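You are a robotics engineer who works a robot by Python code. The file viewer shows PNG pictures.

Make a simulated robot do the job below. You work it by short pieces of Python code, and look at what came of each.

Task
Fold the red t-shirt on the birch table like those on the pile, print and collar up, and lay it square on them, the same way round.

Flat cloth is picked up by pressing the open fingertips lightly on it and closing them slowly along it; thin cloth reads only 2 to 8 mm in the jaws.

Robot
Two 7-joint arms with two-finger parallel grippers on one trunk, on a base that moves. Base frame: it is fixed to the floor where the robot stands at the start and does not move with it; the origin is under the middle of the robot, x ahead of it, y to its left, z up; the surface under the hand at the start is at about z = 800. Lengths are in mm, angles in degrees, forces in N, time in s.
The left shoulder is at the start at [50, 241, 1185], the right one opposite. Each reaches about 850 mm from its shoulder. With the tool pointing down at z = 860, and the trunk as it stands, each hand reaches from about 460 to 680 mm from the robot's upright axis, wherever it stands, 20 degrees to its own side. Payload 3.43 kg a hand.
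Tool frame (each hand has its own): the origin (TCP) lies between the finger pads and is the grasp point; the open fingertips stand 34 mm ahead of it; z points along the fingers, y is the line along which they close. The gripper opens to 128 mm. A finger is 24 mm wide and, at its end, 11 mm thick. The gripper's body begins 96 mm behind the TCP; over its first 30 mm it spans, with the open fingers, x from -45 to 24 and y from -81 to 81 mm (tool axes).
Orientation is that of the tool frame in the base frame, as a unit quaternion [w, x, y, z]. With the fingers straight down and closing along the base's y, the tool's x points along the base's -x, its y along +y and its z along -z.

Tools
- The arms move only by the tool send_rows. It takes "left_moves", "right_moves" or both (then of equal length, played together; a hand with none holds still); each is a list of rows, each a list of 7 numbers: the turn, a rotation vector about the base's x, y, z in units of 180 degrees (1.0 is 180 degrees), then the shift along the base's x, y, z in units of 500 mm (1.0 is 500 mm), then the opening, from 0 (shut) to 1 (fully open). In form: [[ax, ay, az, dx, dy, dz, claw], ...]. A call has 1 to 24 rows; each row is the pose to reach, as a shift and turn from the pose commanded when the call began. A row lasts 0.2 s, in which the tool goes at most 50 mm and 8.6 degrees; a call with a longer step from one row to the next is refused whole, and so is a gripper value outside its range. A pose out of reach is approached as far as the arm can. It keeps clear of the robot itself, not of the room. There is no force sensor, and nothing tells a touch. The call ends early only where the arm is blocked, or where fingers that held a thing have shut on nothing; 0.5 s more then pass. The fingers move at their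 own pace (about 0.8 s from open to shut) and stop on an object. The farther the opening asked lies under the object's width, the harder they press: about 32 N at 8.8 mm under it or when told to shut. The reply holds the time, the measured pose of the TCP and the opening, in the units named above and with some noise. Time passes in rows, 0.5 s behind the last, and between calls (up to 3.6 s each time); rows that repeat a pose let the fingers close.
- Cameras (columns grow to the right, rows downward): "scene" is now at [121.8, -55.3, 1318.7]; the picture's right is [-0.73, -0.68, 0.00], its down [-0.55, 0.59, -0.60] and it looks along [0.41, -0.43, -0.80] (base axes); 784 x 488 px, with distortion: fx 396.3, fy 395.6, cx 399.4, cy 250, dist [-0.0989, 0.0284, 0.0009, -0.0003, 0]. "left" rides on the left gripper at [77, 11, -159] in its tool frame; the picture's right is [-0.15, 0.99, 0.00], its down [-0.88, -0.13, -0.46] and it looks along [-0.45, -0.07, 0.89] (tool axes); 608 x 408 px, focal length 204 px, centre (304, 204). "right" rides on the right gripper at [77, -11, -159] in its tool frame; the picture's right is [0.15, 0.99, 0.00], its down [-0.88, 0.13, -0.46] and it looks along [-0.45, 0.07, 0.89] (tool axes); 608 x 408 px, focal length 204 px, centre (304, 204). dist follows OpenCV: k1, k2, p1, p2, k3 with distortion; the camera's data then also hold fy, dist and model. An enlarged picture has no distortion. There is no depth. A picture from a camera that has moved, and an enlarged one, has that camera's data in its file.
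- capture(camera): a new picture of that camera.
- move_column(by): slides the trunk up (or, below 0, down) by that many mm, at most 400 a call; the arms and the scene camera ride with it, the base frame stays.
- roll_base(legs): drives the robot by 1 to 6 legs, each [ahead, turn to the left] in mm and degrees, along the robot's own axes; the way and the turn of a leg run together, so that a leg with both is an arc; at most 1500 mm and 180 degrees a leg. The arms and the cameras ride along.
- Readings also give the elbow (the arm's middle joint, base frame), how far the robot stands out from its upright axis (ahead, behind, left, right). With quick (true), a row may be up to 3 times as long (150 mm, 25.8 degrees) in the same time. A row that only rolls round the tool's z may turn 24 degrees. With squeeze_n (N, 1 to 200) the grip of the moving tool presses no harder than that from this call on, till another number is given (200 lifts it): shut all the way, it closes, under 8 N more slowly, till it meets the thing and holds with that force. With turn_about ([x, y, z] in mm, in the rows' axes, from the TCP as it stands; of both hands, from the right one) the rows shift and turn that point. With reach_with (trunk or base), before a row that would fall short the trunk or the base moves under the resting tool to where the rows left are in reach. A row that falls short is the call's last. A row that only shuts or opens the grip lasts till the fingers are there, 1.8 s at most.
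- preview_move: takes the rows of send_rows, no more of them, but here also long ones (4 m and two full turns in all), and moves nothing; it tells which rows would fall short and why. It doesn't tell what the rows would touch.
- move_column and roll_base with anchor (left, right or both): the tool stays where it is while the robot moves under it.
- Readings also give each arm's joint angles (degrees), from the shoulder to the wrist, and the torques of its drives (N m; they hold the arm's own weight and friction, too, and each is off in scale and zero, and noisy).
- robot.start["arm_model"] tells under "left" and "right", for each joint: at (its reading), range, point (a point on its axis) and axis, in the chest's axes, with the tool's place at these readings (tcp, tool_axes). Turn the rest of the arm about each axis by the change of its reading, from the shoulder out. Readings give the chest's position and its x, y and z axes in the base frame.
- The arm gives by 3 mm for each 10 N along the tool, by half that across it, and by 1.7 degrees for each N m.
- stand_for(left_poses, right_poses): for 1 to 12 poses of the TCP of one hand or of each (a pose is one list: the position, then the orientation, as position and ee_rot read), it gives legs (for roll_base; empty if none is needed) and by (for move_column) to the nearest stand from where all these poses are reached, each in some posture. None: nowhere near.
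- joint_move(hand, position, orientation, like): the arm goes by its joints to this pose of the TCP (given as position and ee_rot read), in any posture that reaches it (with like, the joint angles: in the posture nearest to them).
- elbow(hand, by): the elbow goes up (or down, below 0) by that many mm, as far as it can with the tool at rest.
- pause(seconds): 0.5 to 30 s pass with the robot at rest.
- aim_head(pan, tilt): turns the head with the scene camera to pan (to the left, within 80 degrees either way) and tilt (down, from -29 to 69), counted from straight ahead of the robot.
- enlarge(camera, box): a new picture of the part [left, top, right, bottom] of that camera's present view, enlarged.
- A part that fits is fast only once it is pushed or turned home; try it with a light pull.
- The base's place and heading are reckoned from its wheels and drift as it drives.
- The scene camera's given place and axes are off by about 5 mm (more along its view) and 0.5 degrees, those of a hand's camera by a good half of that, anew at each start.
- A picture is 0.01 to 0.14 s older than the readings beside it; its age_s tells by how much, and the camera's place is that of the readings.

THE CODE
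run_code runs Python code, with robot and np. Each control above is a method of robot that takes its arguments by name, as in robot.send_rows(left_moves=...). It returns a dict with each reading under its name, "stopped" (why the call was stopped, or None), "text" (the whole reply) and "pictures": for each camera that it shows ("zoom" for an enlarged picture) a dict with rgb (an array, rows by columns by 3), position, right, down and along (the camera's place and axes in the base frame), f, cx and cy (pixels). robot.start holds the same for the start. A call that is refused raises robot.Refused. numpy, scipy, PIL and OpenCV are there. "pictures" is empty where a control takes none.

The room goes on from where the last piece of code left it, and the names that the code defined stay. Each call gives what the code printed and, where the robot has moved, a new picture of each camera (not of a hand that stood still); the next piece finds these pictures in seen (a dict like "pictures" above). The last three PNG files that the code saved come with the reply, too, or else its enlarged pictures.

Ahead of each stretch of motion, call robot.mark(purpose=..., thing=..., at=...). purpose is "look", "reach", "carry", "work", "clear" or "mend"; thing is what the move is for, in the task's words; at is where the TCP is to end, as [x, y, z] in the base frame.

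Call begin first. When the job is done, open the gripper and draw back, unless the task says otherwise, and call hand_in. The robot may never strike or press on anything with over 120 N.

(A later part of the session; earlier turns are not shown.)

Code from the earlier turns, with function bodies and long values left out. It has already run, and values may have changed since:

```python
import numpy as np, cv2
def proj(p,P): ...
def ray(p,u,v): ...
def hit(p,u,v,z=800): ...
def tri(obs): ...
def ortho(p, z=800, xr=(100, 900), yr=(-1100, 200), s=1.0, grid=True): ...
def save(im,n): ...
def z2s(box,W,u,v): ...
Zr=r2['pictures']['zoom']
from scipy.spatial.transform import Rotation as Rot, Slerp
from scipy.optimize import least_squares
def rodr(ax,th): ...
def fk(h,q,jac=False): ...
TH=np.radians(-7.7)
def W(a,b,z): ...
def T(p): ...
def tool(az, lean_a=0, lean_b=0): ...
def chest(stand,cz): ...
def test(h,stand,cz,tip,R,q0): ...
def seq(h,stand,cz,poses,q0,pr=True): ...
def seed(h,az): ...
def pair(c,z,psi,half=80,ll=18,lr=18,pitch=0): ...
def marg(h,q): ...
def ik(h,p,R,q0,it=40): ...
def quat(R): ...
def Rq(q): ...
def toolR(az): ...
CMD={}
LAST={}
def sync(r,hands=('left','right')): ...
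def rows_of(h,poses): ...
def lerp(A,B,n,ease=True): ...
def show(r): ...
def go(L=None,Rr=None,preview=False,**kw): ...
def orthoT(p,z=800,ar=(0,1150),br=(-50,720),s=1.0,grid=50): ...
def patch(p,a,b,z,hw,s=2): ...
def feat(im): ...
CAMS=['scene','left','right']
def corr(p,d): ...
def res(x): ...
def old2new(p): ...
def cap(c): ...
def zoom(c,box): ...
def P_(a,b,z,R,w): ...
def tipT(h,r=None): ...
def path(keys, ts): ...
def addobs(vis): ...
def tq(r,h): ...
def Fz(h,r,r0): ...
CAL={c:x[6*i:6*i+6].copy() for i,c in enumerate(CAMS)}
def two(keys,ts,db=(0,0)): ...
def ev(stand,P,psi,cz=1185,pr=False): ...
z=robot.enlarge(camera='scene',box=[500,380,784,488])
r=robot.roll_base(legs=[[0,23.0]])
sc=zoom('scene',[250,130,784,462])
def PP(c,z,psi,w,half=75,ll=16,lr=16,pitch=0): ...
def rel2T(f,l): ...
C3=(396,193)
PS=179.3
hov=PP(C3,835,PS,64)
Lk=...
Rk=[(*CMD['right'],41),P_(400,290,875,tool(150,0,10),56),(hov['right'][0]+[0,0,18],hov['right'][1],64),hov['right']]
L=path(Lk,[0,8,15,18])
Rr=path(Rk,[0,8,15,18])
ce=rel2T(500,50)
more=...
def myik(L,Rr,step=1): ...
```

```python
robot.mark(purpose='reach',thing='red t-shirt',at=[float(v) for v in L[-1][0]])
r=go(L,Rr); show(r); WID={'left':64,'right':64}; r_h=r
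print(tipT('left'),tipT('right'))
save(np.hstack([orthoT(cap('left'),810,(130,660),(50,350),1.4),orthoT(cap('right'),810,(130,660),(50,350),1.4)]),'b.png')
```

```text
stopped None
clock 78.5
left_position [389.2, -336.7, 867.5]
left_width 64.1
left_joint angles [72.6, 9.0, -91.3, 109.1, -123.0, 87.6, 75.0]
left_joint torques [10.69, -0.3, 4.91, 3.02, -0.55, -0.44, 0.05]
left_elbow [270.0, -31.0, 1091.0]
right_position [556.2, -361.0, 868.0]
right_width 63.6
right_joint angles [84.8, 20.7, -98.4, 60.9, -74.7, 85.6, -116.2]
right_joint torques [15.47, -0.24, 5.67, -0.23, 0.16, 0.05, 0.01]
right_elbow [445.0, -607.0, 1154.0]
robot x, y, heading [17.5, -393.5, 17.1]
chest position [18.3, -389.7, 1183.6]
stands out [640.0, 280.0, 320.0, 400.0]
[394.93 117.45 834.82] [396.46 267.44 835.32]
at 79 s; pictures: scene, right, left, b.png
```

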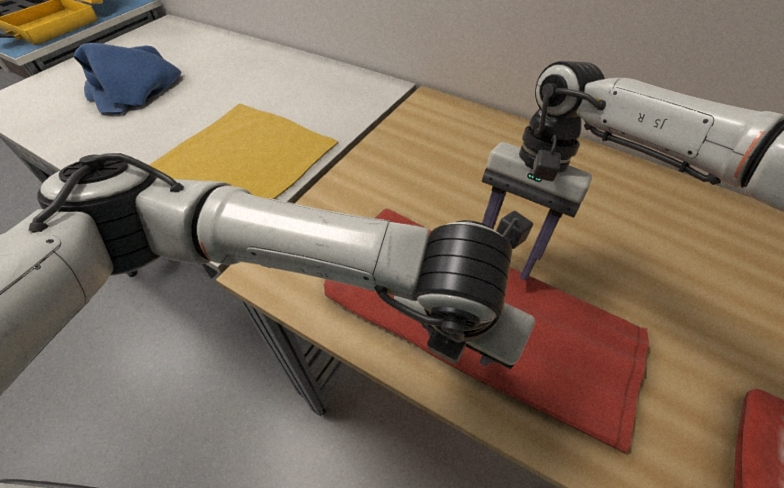

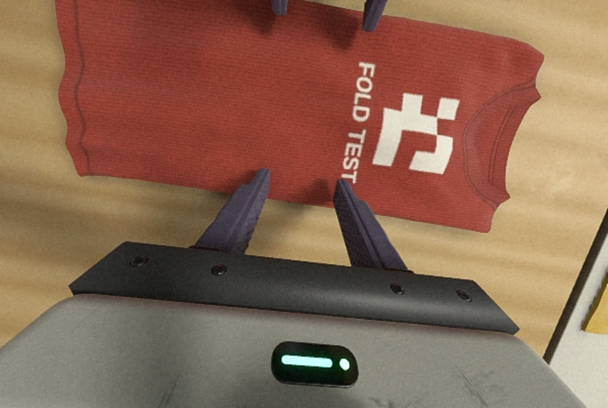

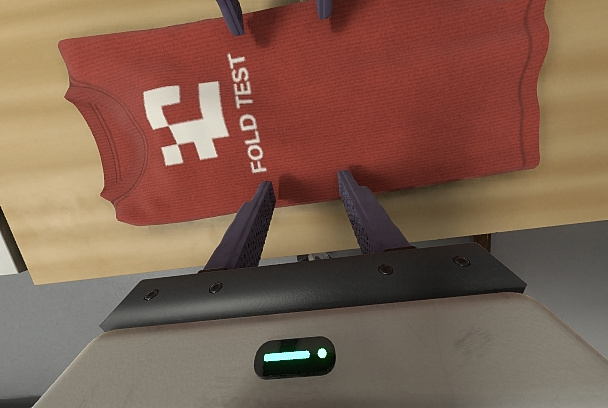

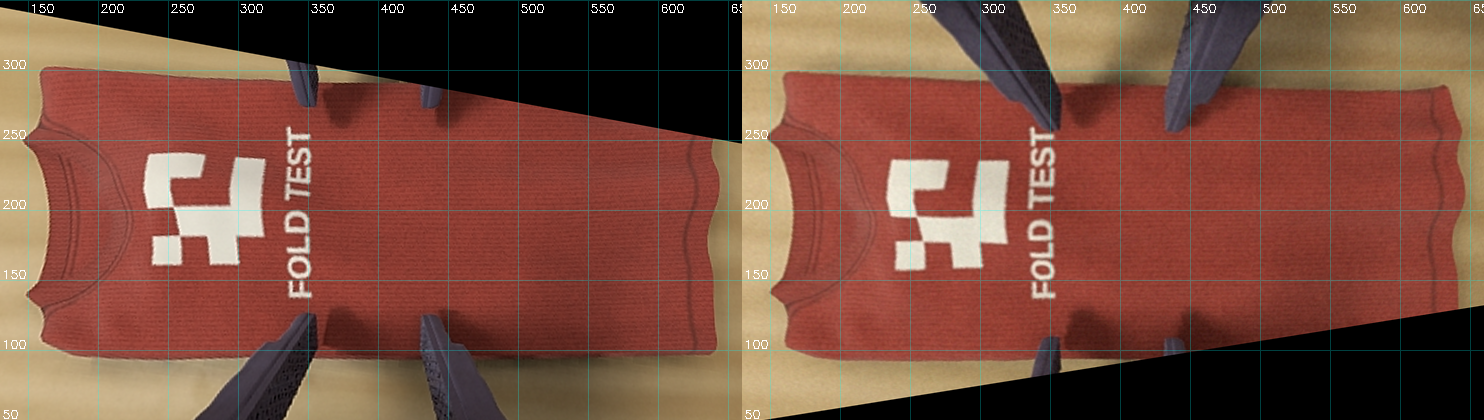

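```python
HF=70; C3=(396,192.5)
k1=PP(C3,816,PS,64,HF); k2=PP(C3,805,PS,64,HF)
L=path([(*CMD['left'],64),k1['left'],k2['left']],[0,3,6]); Rr=path([(*CMD['right'],64),k1['right'],k2['right']],[0,3,6])
robot.mark(purpose='reach',thing='red t-shirt',at=[float(v) for v in L[-1][0]])
r=go(L,Rr); print(r['stopped'])
for h in('left','right'): print(h,tipT(h),r[h+'_width'],Fz(h,r,r_h))
zl=robot.enlarge(camera='left',box=[210,120,400,247]); zr=robot.enlarge(camera='right',box=[210,120,400,247])
```

```text
None
left [394.98 122.44 807.26] 64.1 4.640613913047228
right [396.17 262.33 807.1 ] 63.6 4.3615114604889405
at 80 s; pictures: scene, right, left, 106_zoom.png, 107_zoom.png
```

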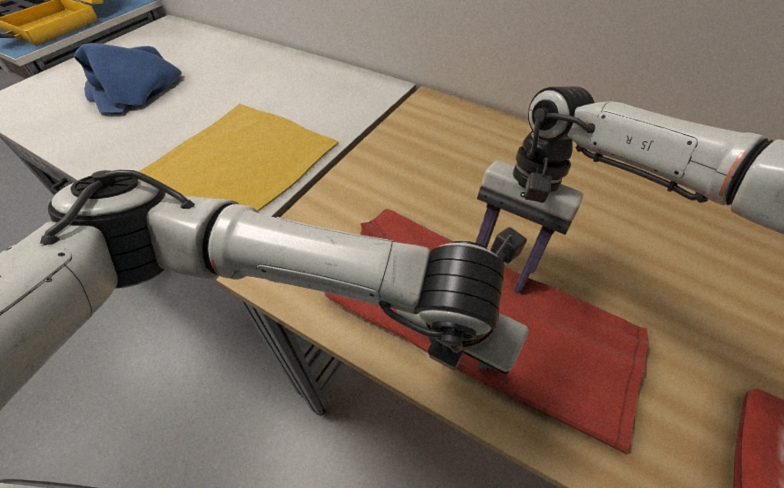

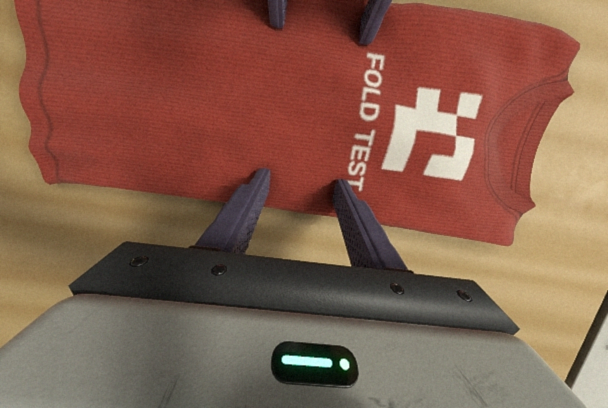

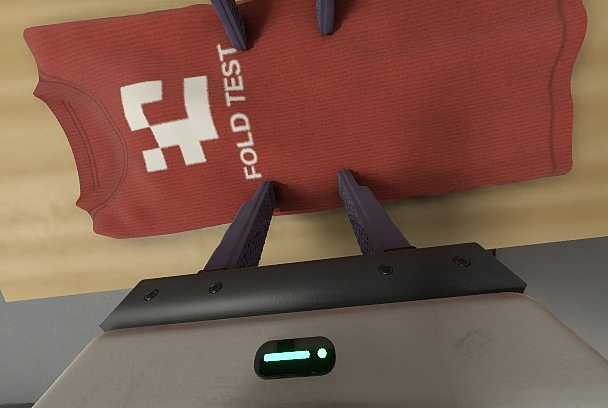

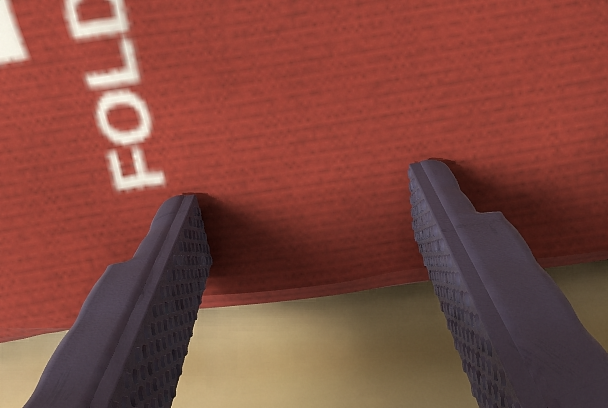

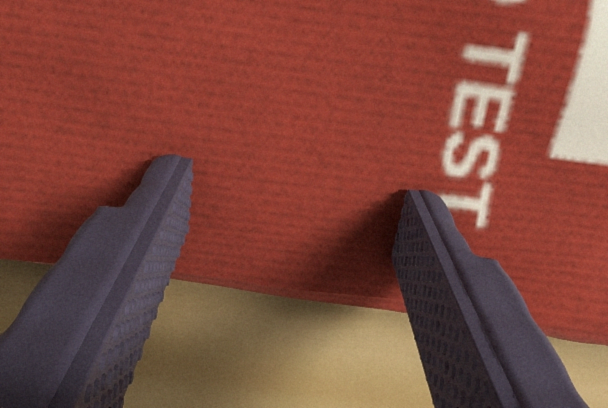

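```python
robot.mark(purpose='work',thing='red t-shirt',at=[float(v) for v in CMD['left'][0]])
ws=[55,46,37,28,19,0]
r=go([(*CMD['left'],w) for w in ws],[(*CMD['right'],w) for w in ws]); WID={'left':0,'right':0}
print(r['stopped'],r['clock'])
for h in('left','right'): print(h,tipT(h),r[h+'_width'],Fz(h,r,r_h))
zl=robot.enlarge(camera='left',box=[140,0,480,240]); zr=robot.enlarge(camera='right',box=[140,0,480,240])
```

```text
None 83.7
left [394.86 122.24 807.36] 7.4 4.272294794114077
right [395.72 262.01 807.42] 7.4 4.283751012491293
at 84 s; pictures: scene, right, left, 110_zoom.png, 111_zoom.png
```

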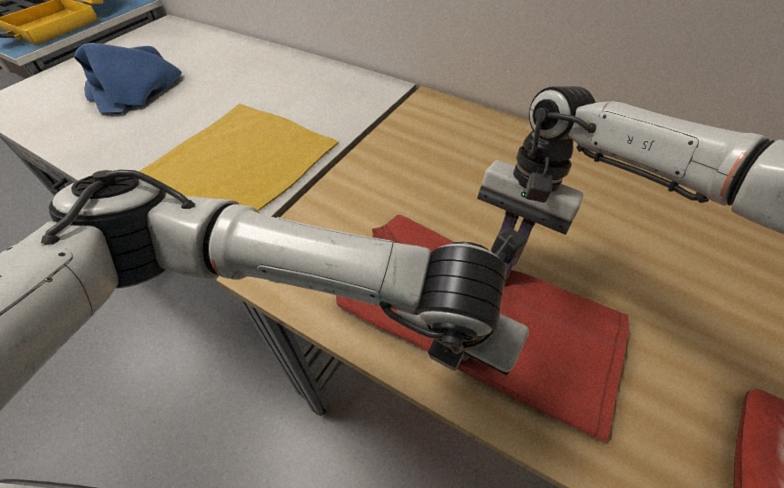

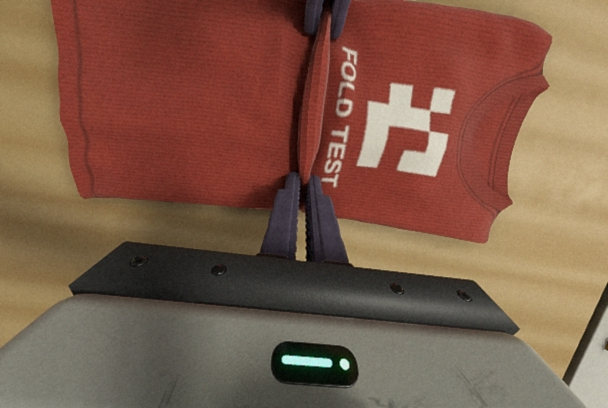

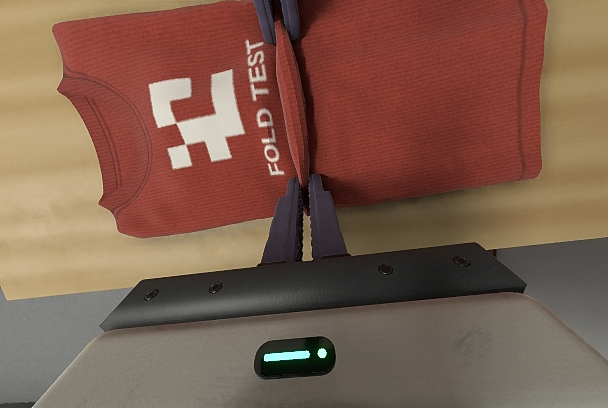

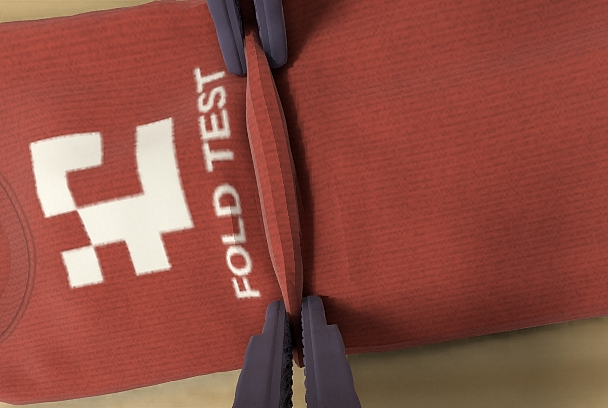

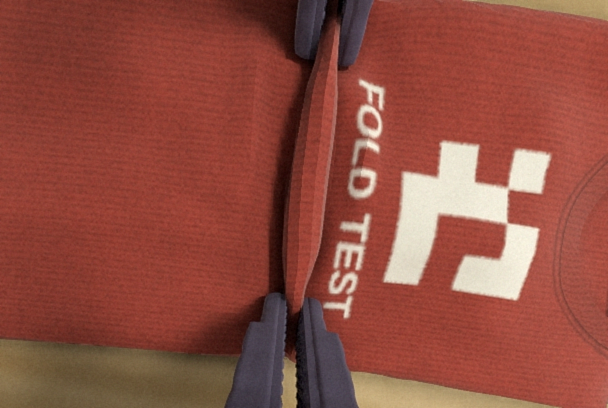

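```python
ks=[PP(C3,850,PS,0,HF),PP(C3,1030,PS,0,HF+0.5),PP(C3,1075,PS,0,HF+0.5)]
L=path([(*CMD['left'],0)]+[k['left'] for k in ks],[0,5,17,22]); Rr=path([(*CMD['right'],0)]+[k['right'] for k in ks],[0,5,17,22])
robot.mark(purpose='work',thing='red t-shirt',at=[float(v) for v in L[-1][0]])
r=go(L,Rr); show(r)
for h in('left','right'): print(h,tipT(h))
zl=robot.enlarge(camera='left',box=[140,0,480,240]); zr=robot.enlarge(camera='right',box=[140,0,480,240])
```

```text
stopped None
clock 88.4
left_position [393.5, -337.3, 1107.3]
left_width 7.4
left_joint angles [104.2, 6.9, -75.2, 103.6, -87.8, 97.8, 72.8]
left_joint torques [11.0, 1.47, 4.93, -0.71, -0.31, -0.28, -0.04]
left_elbow [277.0, -40.0, 1265.0]
right_position [551.4, -360.5, 1107.7]
right_width 7.2
right_joint angles [106.8, 19.2, -91.7, 57.0, -63.3, 108.1, -112.1]
right_joint torques [15.37, -0.15, 4.95, -1.21, 0.22, 0.15, 0.01]
right_elbow [435.0, -602.0, 1269.0]
robot x, y, heading [17.5, -393.5, 17.1]
chest position [18.3, -389.6, 1183.6]
stands out [630.0, 280.0, 320.0, 390.0]
left [ 394.87  121.92 1074.66]
right [ 396.35  262.6  1075.02]
at 89 s; pictures: scene, right, left, 114_zoom.png, 115_zoom.png
```

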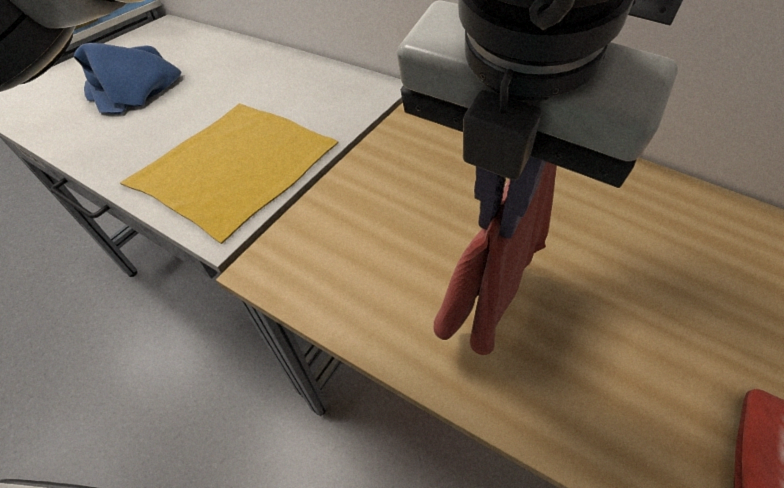

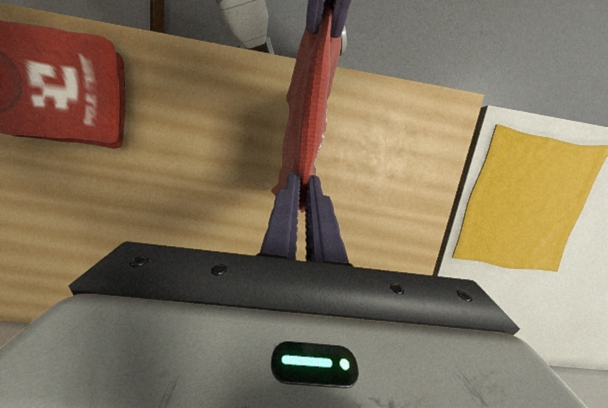

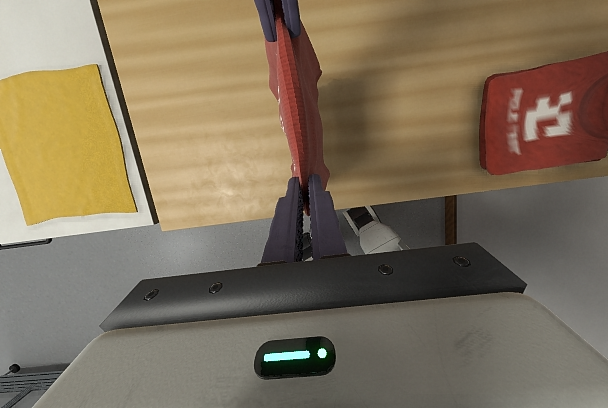

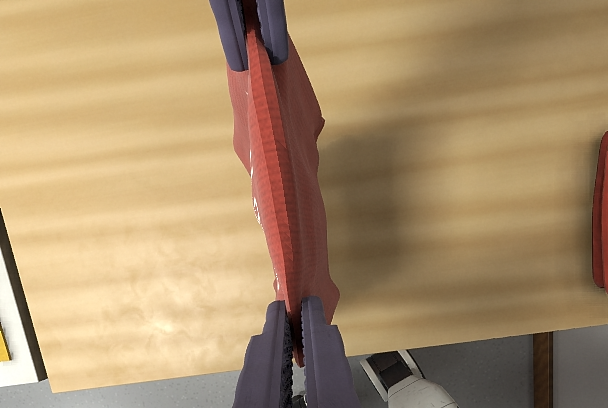

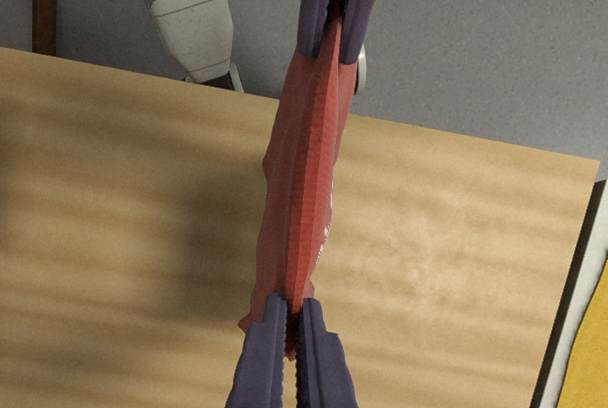

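```python
HD=LAST['robot x, y, heading'][2]+7.7
ce=rel2T(480,40); n=22; L=[];Rr=[]
for i in range(1,n+1):
    s=i/n; s=0.3*s+0.7*(s*s*(3-2*s))
    k=PP(np.array(C3)+(ce-C3)*s,1075+17*s,PS+(HD+60-PS)*s,0,HF+0.5); L.append(k['left']); Rr.append(k['right'])
pv=go(L,Rr,preview=True)
if 'every row' in pv['text']:
    robot.mark(purpose='carry',thing='red t-shirt',at=[float(v) for v in L[-1][0]])
    r=go(L,Rr); show(r)
    zs=robot.enlarge(camera='scene',box=[150,60,630,360])
```

```text
every row is in reach
stopped None
clock 94.3
left_position [481.3, -135.9, 1124.1]
left_width 7.2
left_joint angles [101.5, 23.7, -77.0, 66.5, -70.8, 105.5, -70.1]
left_joint torques [13.76, 1.27, 4.42, 1.0, 0.31, -0.44, -0.04]
left_elbow [237.0, 41.0, 1246.0]
right_position [446.7, -291.4, 1124.6]
right_width 6.7
right_joint angles [122.5, 26.9, -98.8, 99.7, -63.6, 76.1, 10.6]
right_joint torques [11.18, 1.07, 6.06, -3.19, -0.06, -0.22, 0.0]
right_elbow [404.0, -653.0, 1333.0]
robot x, y, heading [17.5, -393.5, 17.1]
chest position [18.2, -389.7, 1182.8]
stands out [600.0, 280.0, 420.0, 420.0]
at 94 s; pictures: scene, right, left, 119_zoom.png
```

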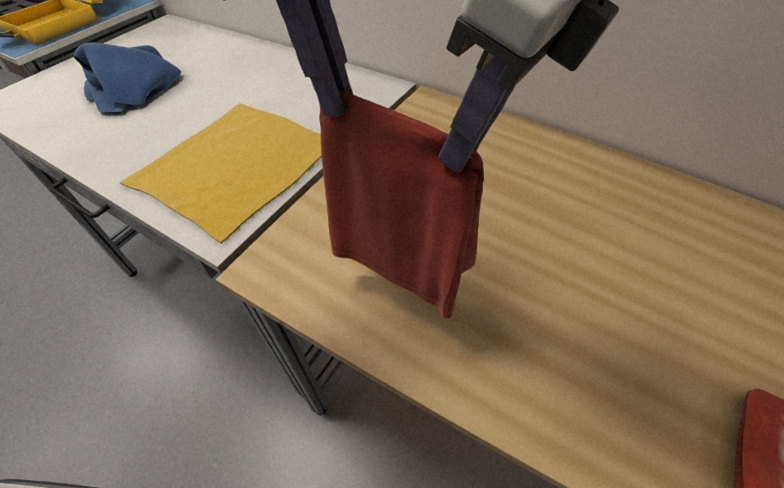

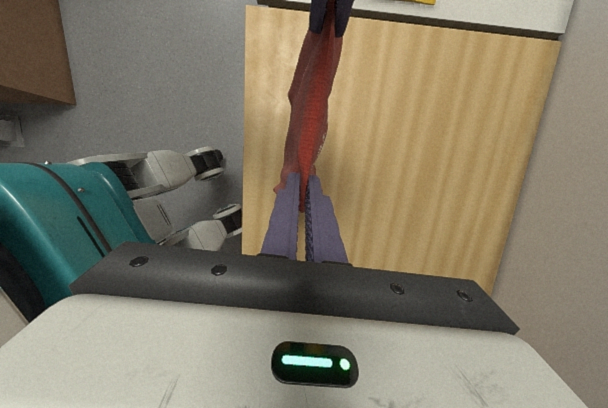

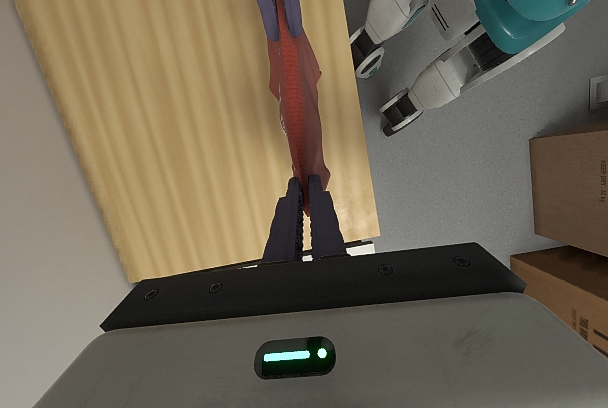

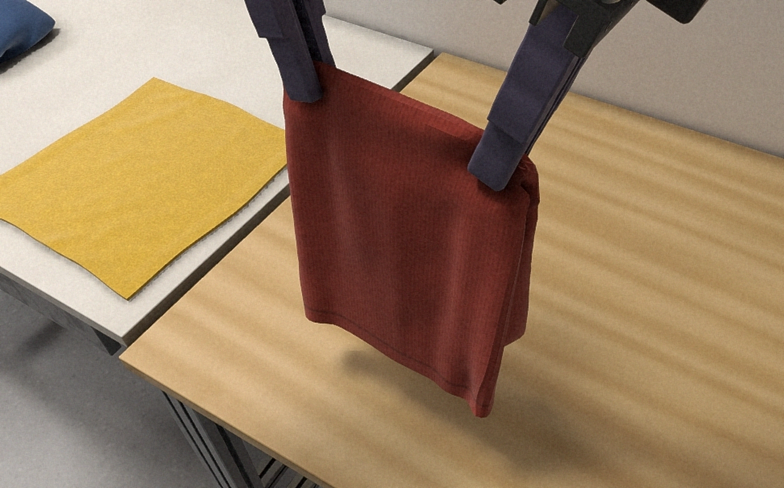

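```python
robot.mark(purpose='carry',thing='red t-shirt',at=[float(v) for v in W(920,150,1125)])
r=robot.roll_base(legs=[[0,-81.0],[55,0]]); sync(r); show(r)
print(tipT('left'),tipT('right'),T([*r['robot x, y, heading'][:2],0]),r['robot x, y, heading'][2]+7.7)
S5={c:cap(c) for c in CAMS}
save(np.hstack([orthoT(S5[c],833,(690,1090),(-30,370),1.3) for c in CAMS]),'a.png')
```

```text
stopped None
clock 99.3
left_position [393.2, -834.9, 1124.0]
left_width 7.0
left_joint angles [101.5, 23.5, -76.9, 66.1, -70.9, 105.6, -70.5]
left_joint torques [14.21, 0.72, 4.39, 0.45, 0.5, -0.27, -0.16]
left_elbow [511.0, -558.0, 1246.0]
right_position [233.5, -834.1, 1124.0]
right_width 6.5
right_joint angles [122.5, 26.9, -98.9, 99.8, -63.7, 76.0, 11.1]
right_joint torques [11.73, 1.24, 5.96, -2.91, -0.07, -0.23, -0.01]
right_elbow [-129.0, -870.0, 1333.0]
robot x, y, heading [42.3, -440.1, -60.6]
chest position [44.8, -437.1, 1182.8]
stands out [610.0, 280.0, 420.0, 420.0]
[ 889.12  169.36 1091.35] [ 907.35   29.56 1091.28] [ 543.73 -221.85    0.  ] -52.9
at 100 s; pictures: scene, right, left, a.png
```

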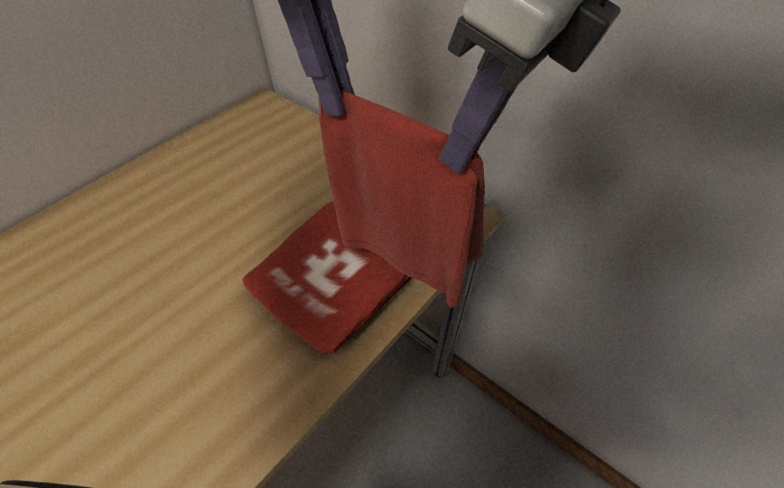

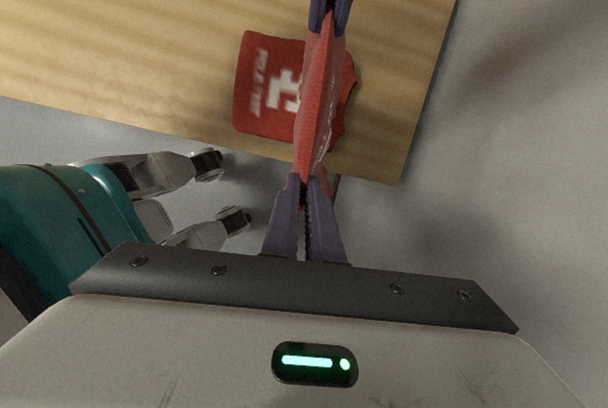

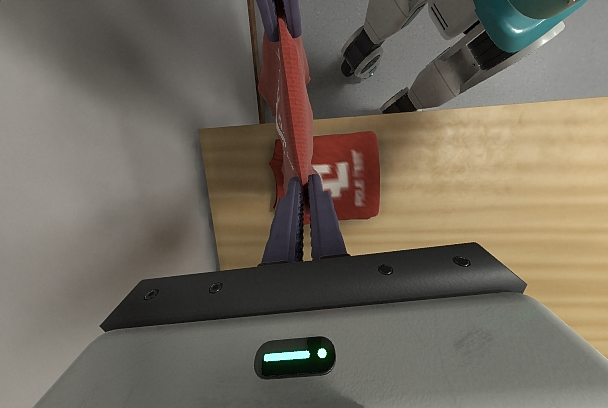

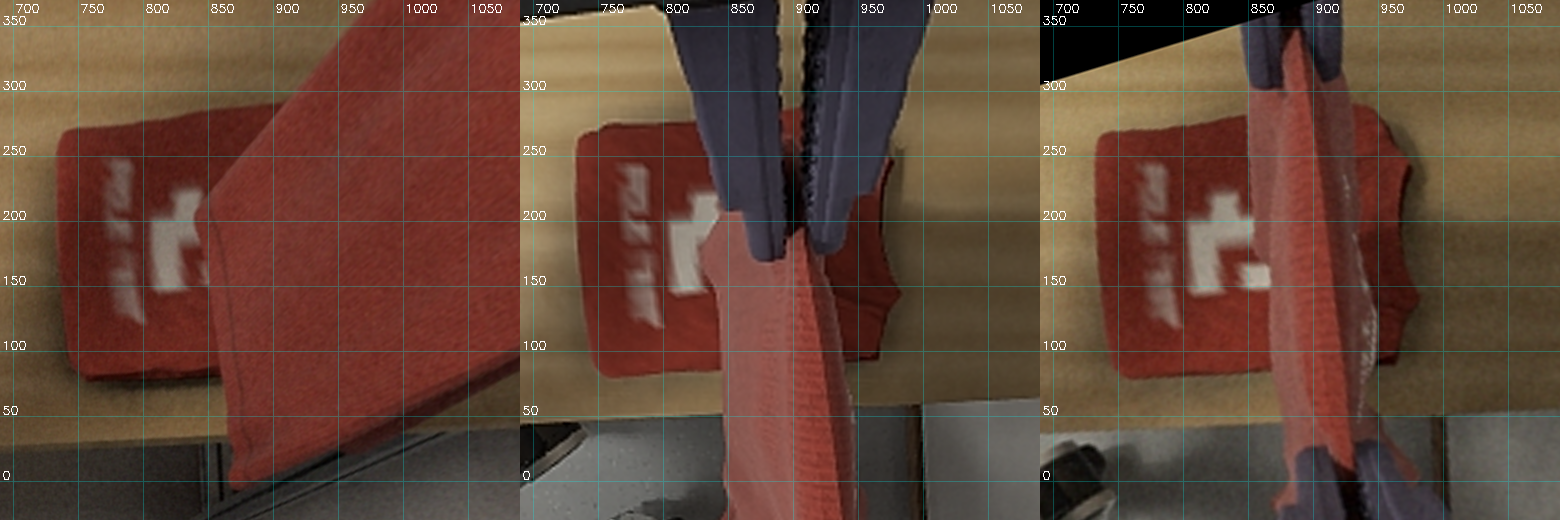

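```python
pref=old2new(corr(Zr,CAL['right']))
AR,BR=(700,1060),(20,330); sS=2
ref=orthoT(pref,833,AR,BR,sS,grid=0)
def red(im):
    im=im.astype(np.float32); return im[...,0]/(im[...,1]+10)
m=(cv2.GaussianBlur(red(ref),(0,0),1)>1.55).astype(np.uint8); m=cv2.morphologyEx(m,cv2.MORPH_CLOSE,np.ones((5,5),np.uint8))
cs,_=cv2.findContours(m,cv2.RETR_EXTERNAL,cv2.CHAIN_APPROX_NONE); cn=max(cs,key=cv2.contourArea)
OUT=np.c_[AR[0]+cn[:,0,0]/sS,BR[1]-cn[:,0,1]/sS]
(cx,cy),(w_,h_),an=cv2.minAreaRect(OUT.astype(np.float32)); print('rect',cx,cy,w_,h_,an)
for sel,n in (((OUT[:,1]>240)&(OUT[:,0]>780)&(OUT[:,0]<960),'far'),((OUT[:,1]<100)&(OUT[:,0]>780)&(OUT[:,0]<960),'near')): 
    f=np.polyfit(OUT[sel,0]-870,OUT[sel,1],1); print(n,np.degrees(f[0]),f[1])
sel=(OUT[:,0]<780)&(OUT[:,1]>95)&(OUT[:,1]<245); f=np.polyfit(OUT[sel,1]-170,OUT[sel,0],1); print('fold',-np.degrees(f[0]),f[1])
Z5={'scene':zoom('scene',[230,190,450,360]),'left':zoom('left',[250,110,410,235]),'right':zoom('right',[215,15,375,160])}
A_,B_=np.meshgrid(np.arange(740,850,1.5),np.arange(55,280,1.5)); fr=feat(ref)
from scipy.ndimage import map_coordinates
def samp(f,a,b): return map_coordinates(f,[(BR[1]-b)*sS,(a-AR[0])*sS],order=1)
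vr=samp(fr,A_,B_); REG={}
for c,p in Z5.items():
    fi=feat(orthoT(p,833,AR,BR,sS,grid=0))
    def rs(t):
        th=np.radians(t[2]); a=870+np.cos(th)*(A_-870)-np.sin(th)*(B_-172)+t[0]; b=172+np.sin(th)*(A_-870)+np.cos(th)*(B_-172)+t[1]
        return (t[3]*samp(fi,a,b)+t[4]-vr).ravel()
    s_=least_squares(rs,[-24,10,2.3,1,0],loss='soft_l1',f_scale=0.05,diff_step=None,x_scale=[1,1,1,.1,.1]); REG[c]=s_.x; print(c,s_.x,s_.fun.std())
save(np.hstack([orthoT(pref,833,AR,BR,1.2)]+[orthoT(p,833,AR,BR,1.2) for p in Z5.values()]),'a.png')
```

```text
rect 872.662841796875 168.82102966308594 250.36453247070312 204.52450561523438 1.3971810340881348
far 5.1624691207687725 265.9136490250697
near 0.8003392656550542 68.87325905292477
fold -2.2309228256549236 750.2608695652176
scene [-20.48  15.72   2.61   0.95   0.05] 0.11156387212637653
left [-22.57  16.16   1.81   0.86   0.07] 0.0916879644346524
right [-21.91  13.54   2.14   0.87   0.07] 0.08640848946406142
at 103 s; pictures: a.png
```

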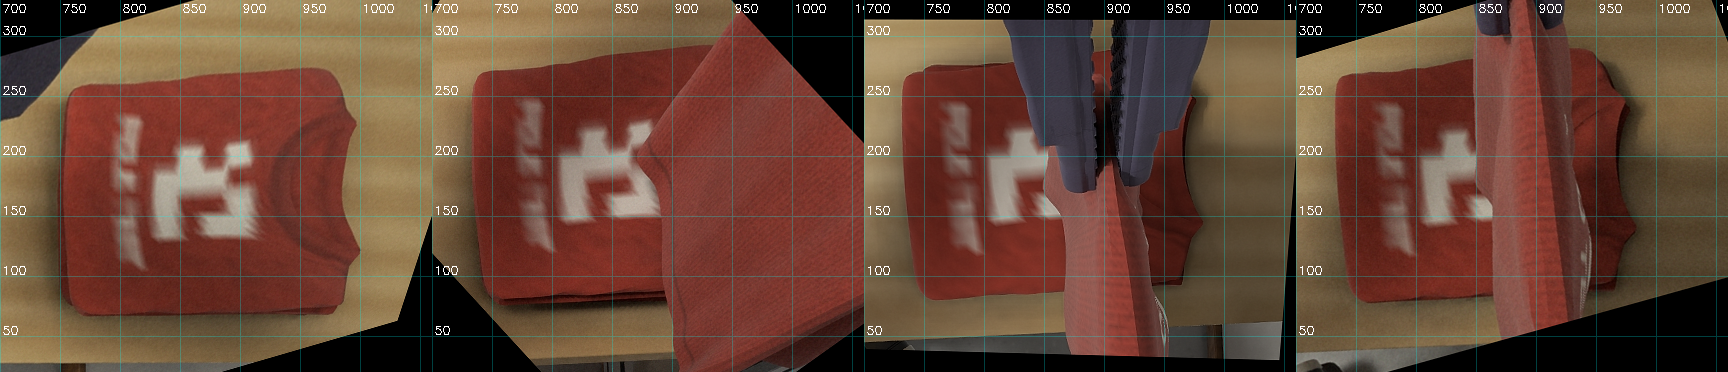

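```python
t=np.mean([REG[c][:3] for c in REG],0); th=np.radians(t[2])
def regpt(a,b): return np.array([870+np.cos(th)*(a-870)-np.sin(th)*(b-172)+t[0],172+np.sin(th)*(a-870)+np.cos(th)*(b-172)+t[1]])
OUTW=np.array([W(*regpt(a,b),833) for a,b in OUT])
o=regpt(751,163.7); TO_new=W(o[0],o[1],0); TH=TH+np.radians(2.3+t[2]); TO=TO_new; RT=rodr([0,0,1],TH)
OUTP=np.array([T(p)[:2] for p in OUTW]); print(OUTP.min(0),OUTP.max(0),np.degrees(TH))
print(tipT('left'),tipT('right'))
def ppath(keys,ts,w0=0):
    out=[]
    for h in('left','right'):
        K=[(*CMD[h],w0)]+[PP((k[0],k[4] if len(k)>4 else 0),k[1],0,k[3],HF+0.5,pitch=k[2])[h] for k in keys]
        out.append(path(K,[0]+list(ts)))
    return out
KEYS=[(256,1078,-16,0),(250,1048,-16,0),(205,1013,-17,0),(120,940,-19,0),(68,886,-22,0),(40,862,-24,0),(22,854,-25,0),(-10,862,-15,0)]
Ls=[PP((k[0],0),k[1],0,0,HF+.5,pitch=k[2]) for k in KEYS]
pv=go([k['left'] for k in Ls],[k['right'] for k in Ls],preview=True)
myik([k['left'] for k in Ls],[k['right'] for k in Ls])
```

```text
[  -4.06 -103.57] [247.36 101.23] -3.214493774347267
[ 158.49  -17.39 1091.35] [ 165.73 -158.19 1091.28]
every row is in reach
left [ 105.   17.  -92.   37.  -64.   90. -101.] 0.0 wrist [622. 223. 145.] elbowT [ -98.   68. 1260.]
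left [102.  21. -92.  45. -66.  86. -99.] 0.0 wrist [617. 226. 115.] elbowT [-111.   85. 1245.]
left [ 99.  34. -90.  67. -69.  80. -92.] 0.0 wrist [576. 253.  79.] elbowT [-169.  127. 1223.]
left [ 86.  53. -84.  92. -78.  73. -88.] 0.0 wrist [497. 303.   3.] elbowT [-264.  159. 1172.]
left [ 71.  64. -76. 104. -84.  66. -90.] 0.0 wrist [442. 338. -56.] elbowT [-329.  158. 1137.]
left [ 61.  69. -70. 108. -86.  61. -93.] 0.0 wrist [412. 357. -83.] elbowT [-365.  152. 1127.]
left [ 55.  73. -66. 111. -86.  59. -95.] 0.0 wrist [393. 369. -93.] elbowT [-386.  147. 1126.]
left [ 66.  73. -75. 111. -84.  70. -90.] 0.0 wrist [402. 364. -70.] elbowT [-376.  152. 1141.]
right [114.  13. -97.  80. -85.  79.   8.] 0.0 wrist [466. -21. 145.] elbowT [ 215. -443. 1306.]
right [111.  13. -97.  84. -88.  77.  12.] 0.0 wrist [461. -18. 115.] elbowT [ 221. -442. 1291.]
right [109.  11. -99.  92. -93.  76.  22.] 0.0 wrist [419.   8.  79.] elbowT [ 220. -431. 1283.]
right [ 104.    2. -102.  101. -104.   76.   42.] 0.0 wrist [341.  59.   3.] elbowT [ 203. -385. 1254.]
right [  97.   -7. -105.  102. -113.   81.   53.] 0.0 wrist [286.  94. -56.] elbowT [ 179. -344. 1213.]
right [  92.  -12. -106.  101. -118.   85.   57.] 0.0 wrist [255. 113. -84.] elbowT [ 160. -323. 1186.]
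right [  89.  -15. -107.  100. -120.   87.   59.] 0.0 wrist [237. 125. -93.] elbowT [ 147. -313. 1173.]
right [  90.  -13. -103.  102. -114.   81.   59.] 0.0 wrist [246. 120. -70.] elbowT [ 157. -321. 1180.]
at 103 s; pictures: scene
```

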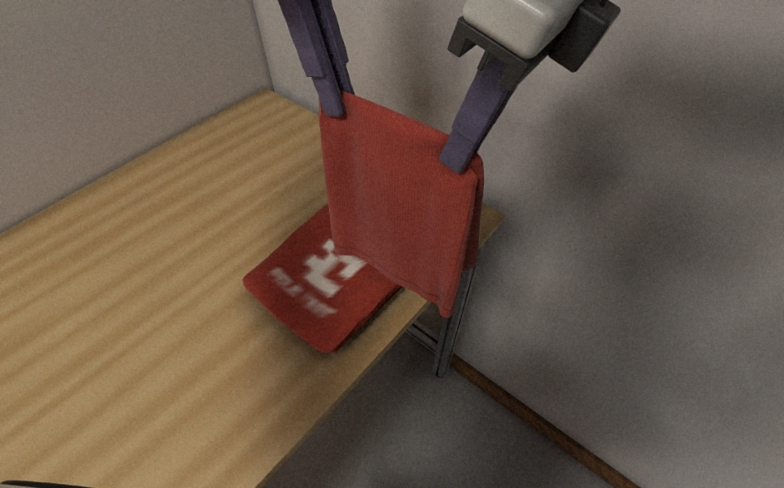

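```python
L,Rr=ppath([(256,1080,-16,0)],[10])
robot.mark(purpose='carry',thing='red t-shirt',at=[float(v) for v in L[-1][0]])
r=go(L,Rr); print(r['stopped'],tipT('left'),tipT('right'),r['left_width'],r['right_width'])
zs=zoom('scene',[200,60,560,370]); save(zs['rgb'],'a.png')
zl=zoom('left',[200,0,480,260]); zr=zoom('right',[140,0,420,260]); save(np.hstack([orthoT(p,840,(-40,360),(-170,170),2) for p in (zl,zr)]),'b.png')
```

```text
None [ 255.85   70.61 1080.11] [ 255.86  -69.89 1079.59] 6.7 6.5
at 106 s; pictures: scene, right, left, a.png, b.png
```

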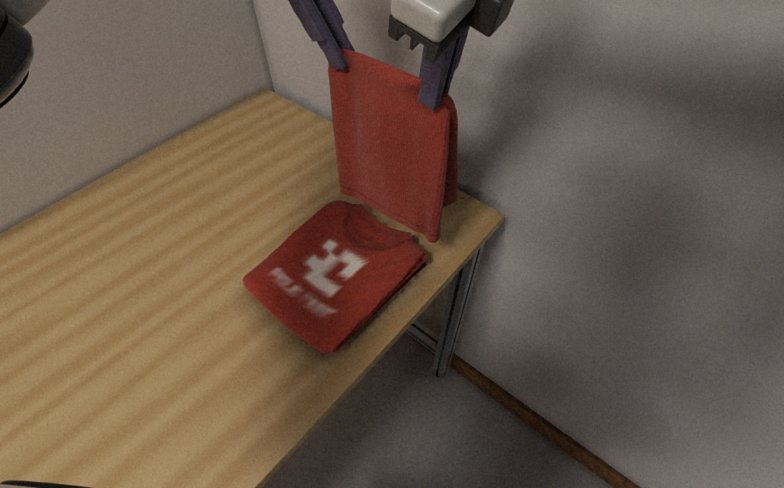

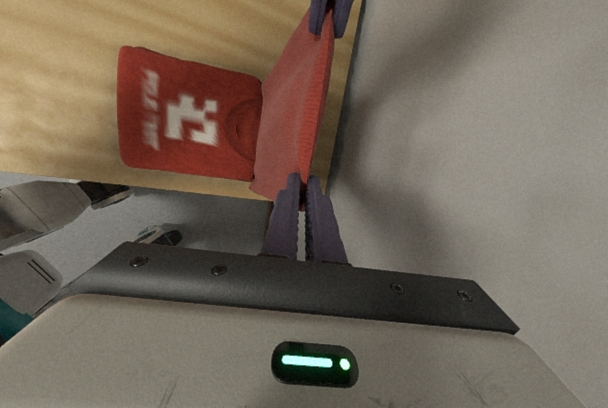

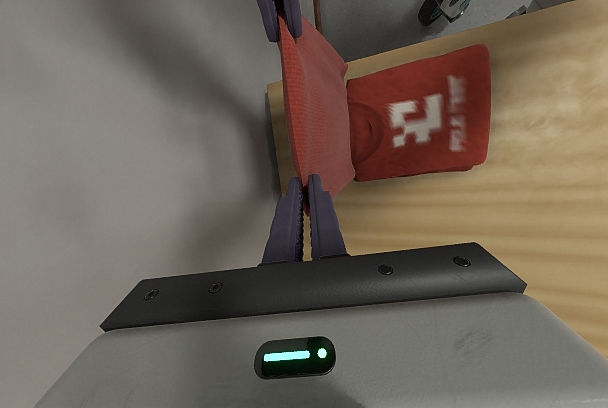

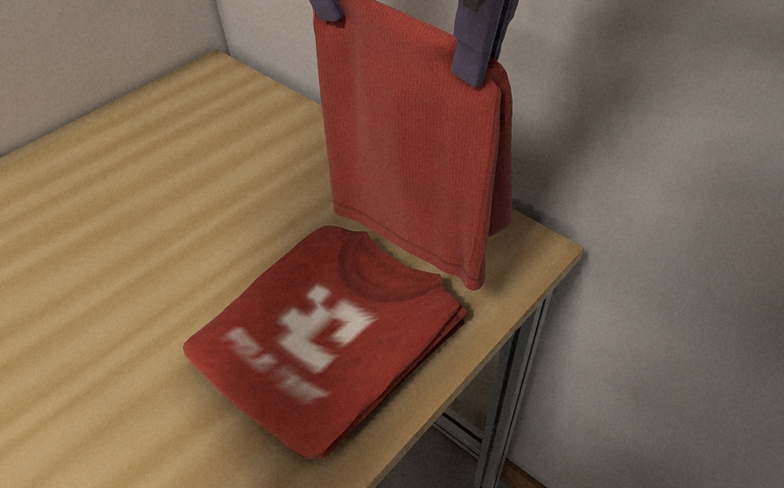

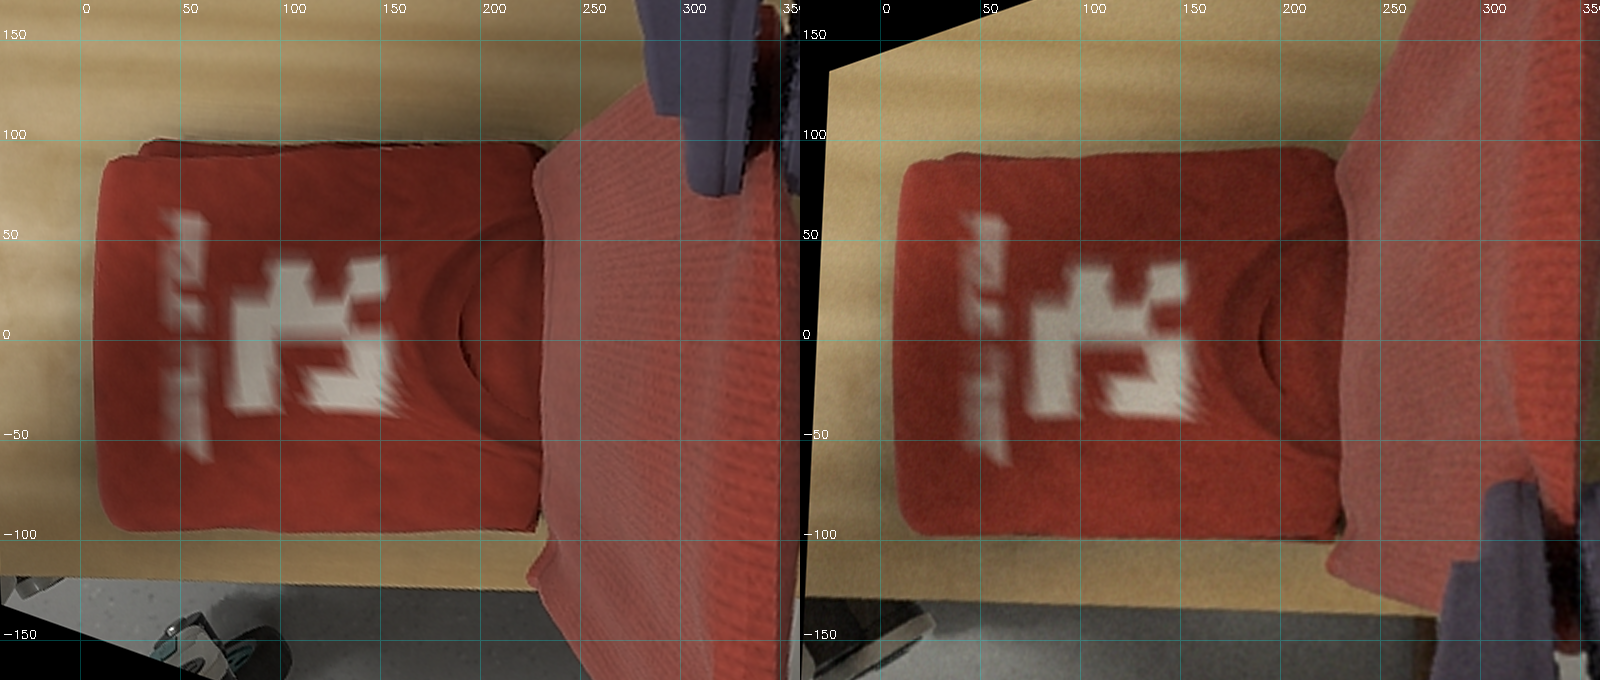

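```python
def orthoV(p,a,br=(-170,170),zr=(800,1130),s=2,grid=50):
    B,Zz=np.meshgrid(np.arange(br[1],br[0],-1/s),np.arange(zr[1],zr[0],-1/s))
    P=TO+np.stack([B,np.full_like(B,-a),Zz],-1)@RT.T
    uv=proj(p,P).astype(np.float32); im=cv2.remap(np.ascontiguousarray(p['rgb']),uv[...,0],uv[...,1],cv2.INTER_CUBIC); g=im.copy()
    for b in range(-150,151,grid): cv2.line(g,(int((br[1]-b)*s),0),(int((br[1]-b)*s),9999),(0,255,255),1); cv2.putText(g,str(b),(int((br[1]-b)*s)+2,12),0,.4,(255,255,255),1)
    for z in range(800,1130,grid): cv2.line(g,(0,int((zr[1]-z)*s)),(9999,int((zr[1]-z)*s)),(0,255,255),1); cv2.putText(g,str(z),(2,int((zr[1]-z)*s)-2),0,.4,(255,255,255),1)
    return cv2.addWeighted(im,.6,g,.4,0)
zs=zoom('scene',[280,30,520,280]); zl=zoom('left',[260,0,420,220]); zr=zoom('right',[200,0,360,220])
save(np.hstack([orthoV(zs,228),orthoV(zs,250)]),'a.png')
save(np.hstack([orthoT(p,862,(140,300),(-170,170),2.4) for p in (zs,zl,zr)]),'b.png')
```

```text
at 106 s; pictures: a.png, b.png
```

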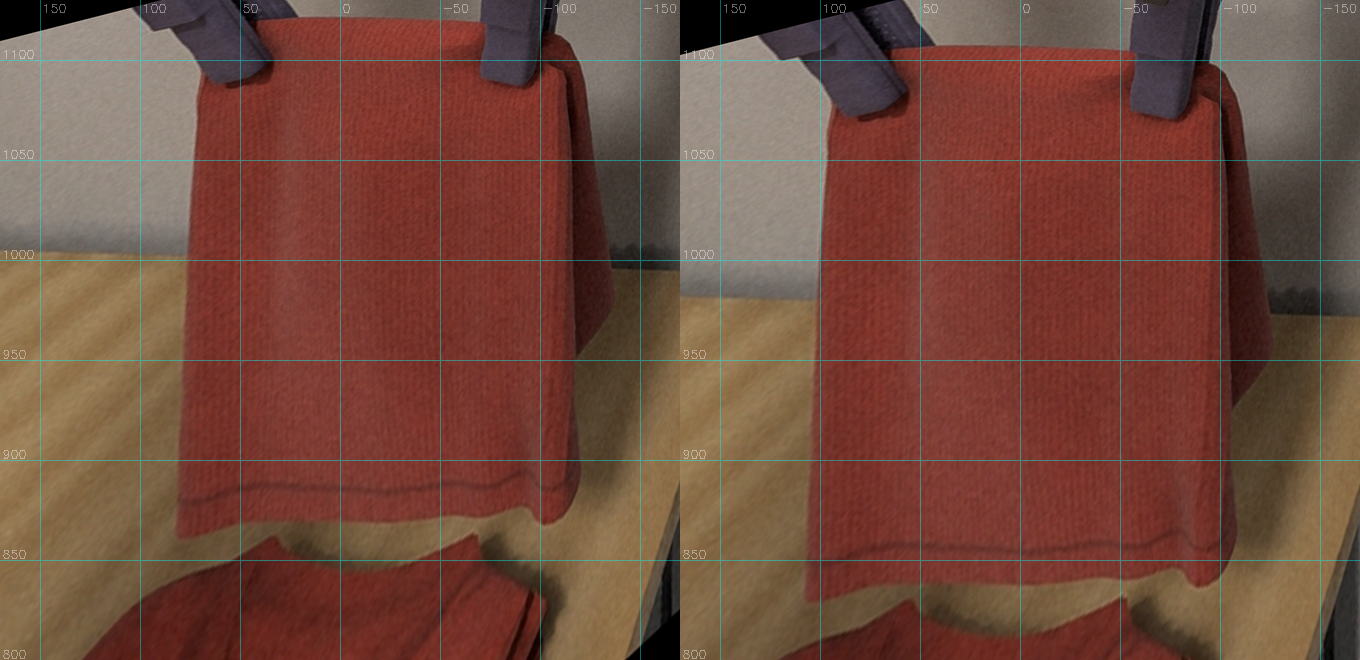

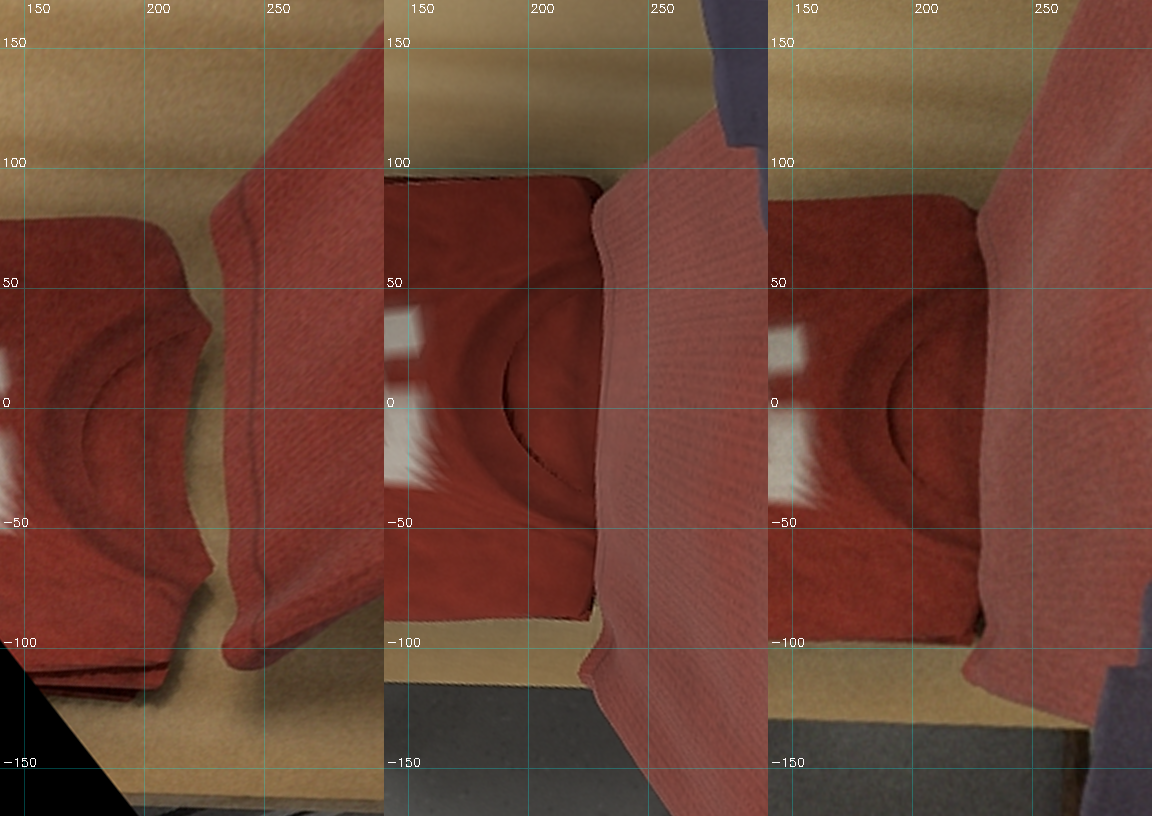

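```python
KEYS=[(268,1062,-19,0,10),(260,1045,-19,0,12),(215,1018,-19,0,11),(160,975,-19,0,8),(112,934,-20,0,5),(62,887,-20,0,3),(40,866,-20,0,2)]
L,Rr=ppath(KEYS,[3,5,9,13,16,20,23])
pv=go(L,Rr,preview=True)
if 'every row' in pv['text']:
    robot.mark(purpose='carry',thing='red t-shirt',at=[float(v) for v in L[-1][0]])
    r=go(L,Rr); show(r); print(tipT('left'),tipT('right'))
    def outl(im,ar,br,s):
        im=im.copy(); pts=np.c_[(OUTP[:,0]-ar[0])*s,(br[1]-OUTP[:,1])*s].astype(np.int32); cv2.polylines(im,[pts],True,(0,255,0),1); return im
    def three(z,n='b.png',ar=(-50,310),br=(-160,160),s=1.6):
        V=[cap(c) for c in CAMS]
        save(np.hstack([outl(orthoT(p,z,ar,br,s),ar,br,s) for p in V]),n); return V
    V=three(855)
    zs=zoom('scene',[200,160,520,380]); save(zs['rgb'],'a.png')
```

```text
every row is in reach
stopped None
clock 111.0
left_position [489.5, -711.2, 897.2]
left_width 6.7
left_joint angles [69.1, 67.2, -77.7, 106.1, -84.3, 64.9, -91.2]
left_joint torques [9.2, 3.38, 5.12, 1.54, 0.41, -0.53, -0.09]
left_elbow [586.0, -339.0, 1138.0]
right_position [330.3, -701.8, 897.3]
right_width 6.5
right_joint angles [107.3, -14.5, -115.2, 101.6, -104.9, 66.4, 61.3]
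right_joint torques [9.81, 2.51, 5.34, -1.04, -0.41, 0.13, 0.05]
right_elbow [82.0, -800.0, 1263.0]
robot x, y, heading [42.4, -440.4, -60.6]
chest position [44.7, -437.0, 1183.3]
stands out [510.0, 280.0, 580.0, 300.0]
[ 40.34  71.98 866.47] [ 39.82 -68.67 866.61]
at 111 s; pictures: scene, right, left, b.png, a.png
```

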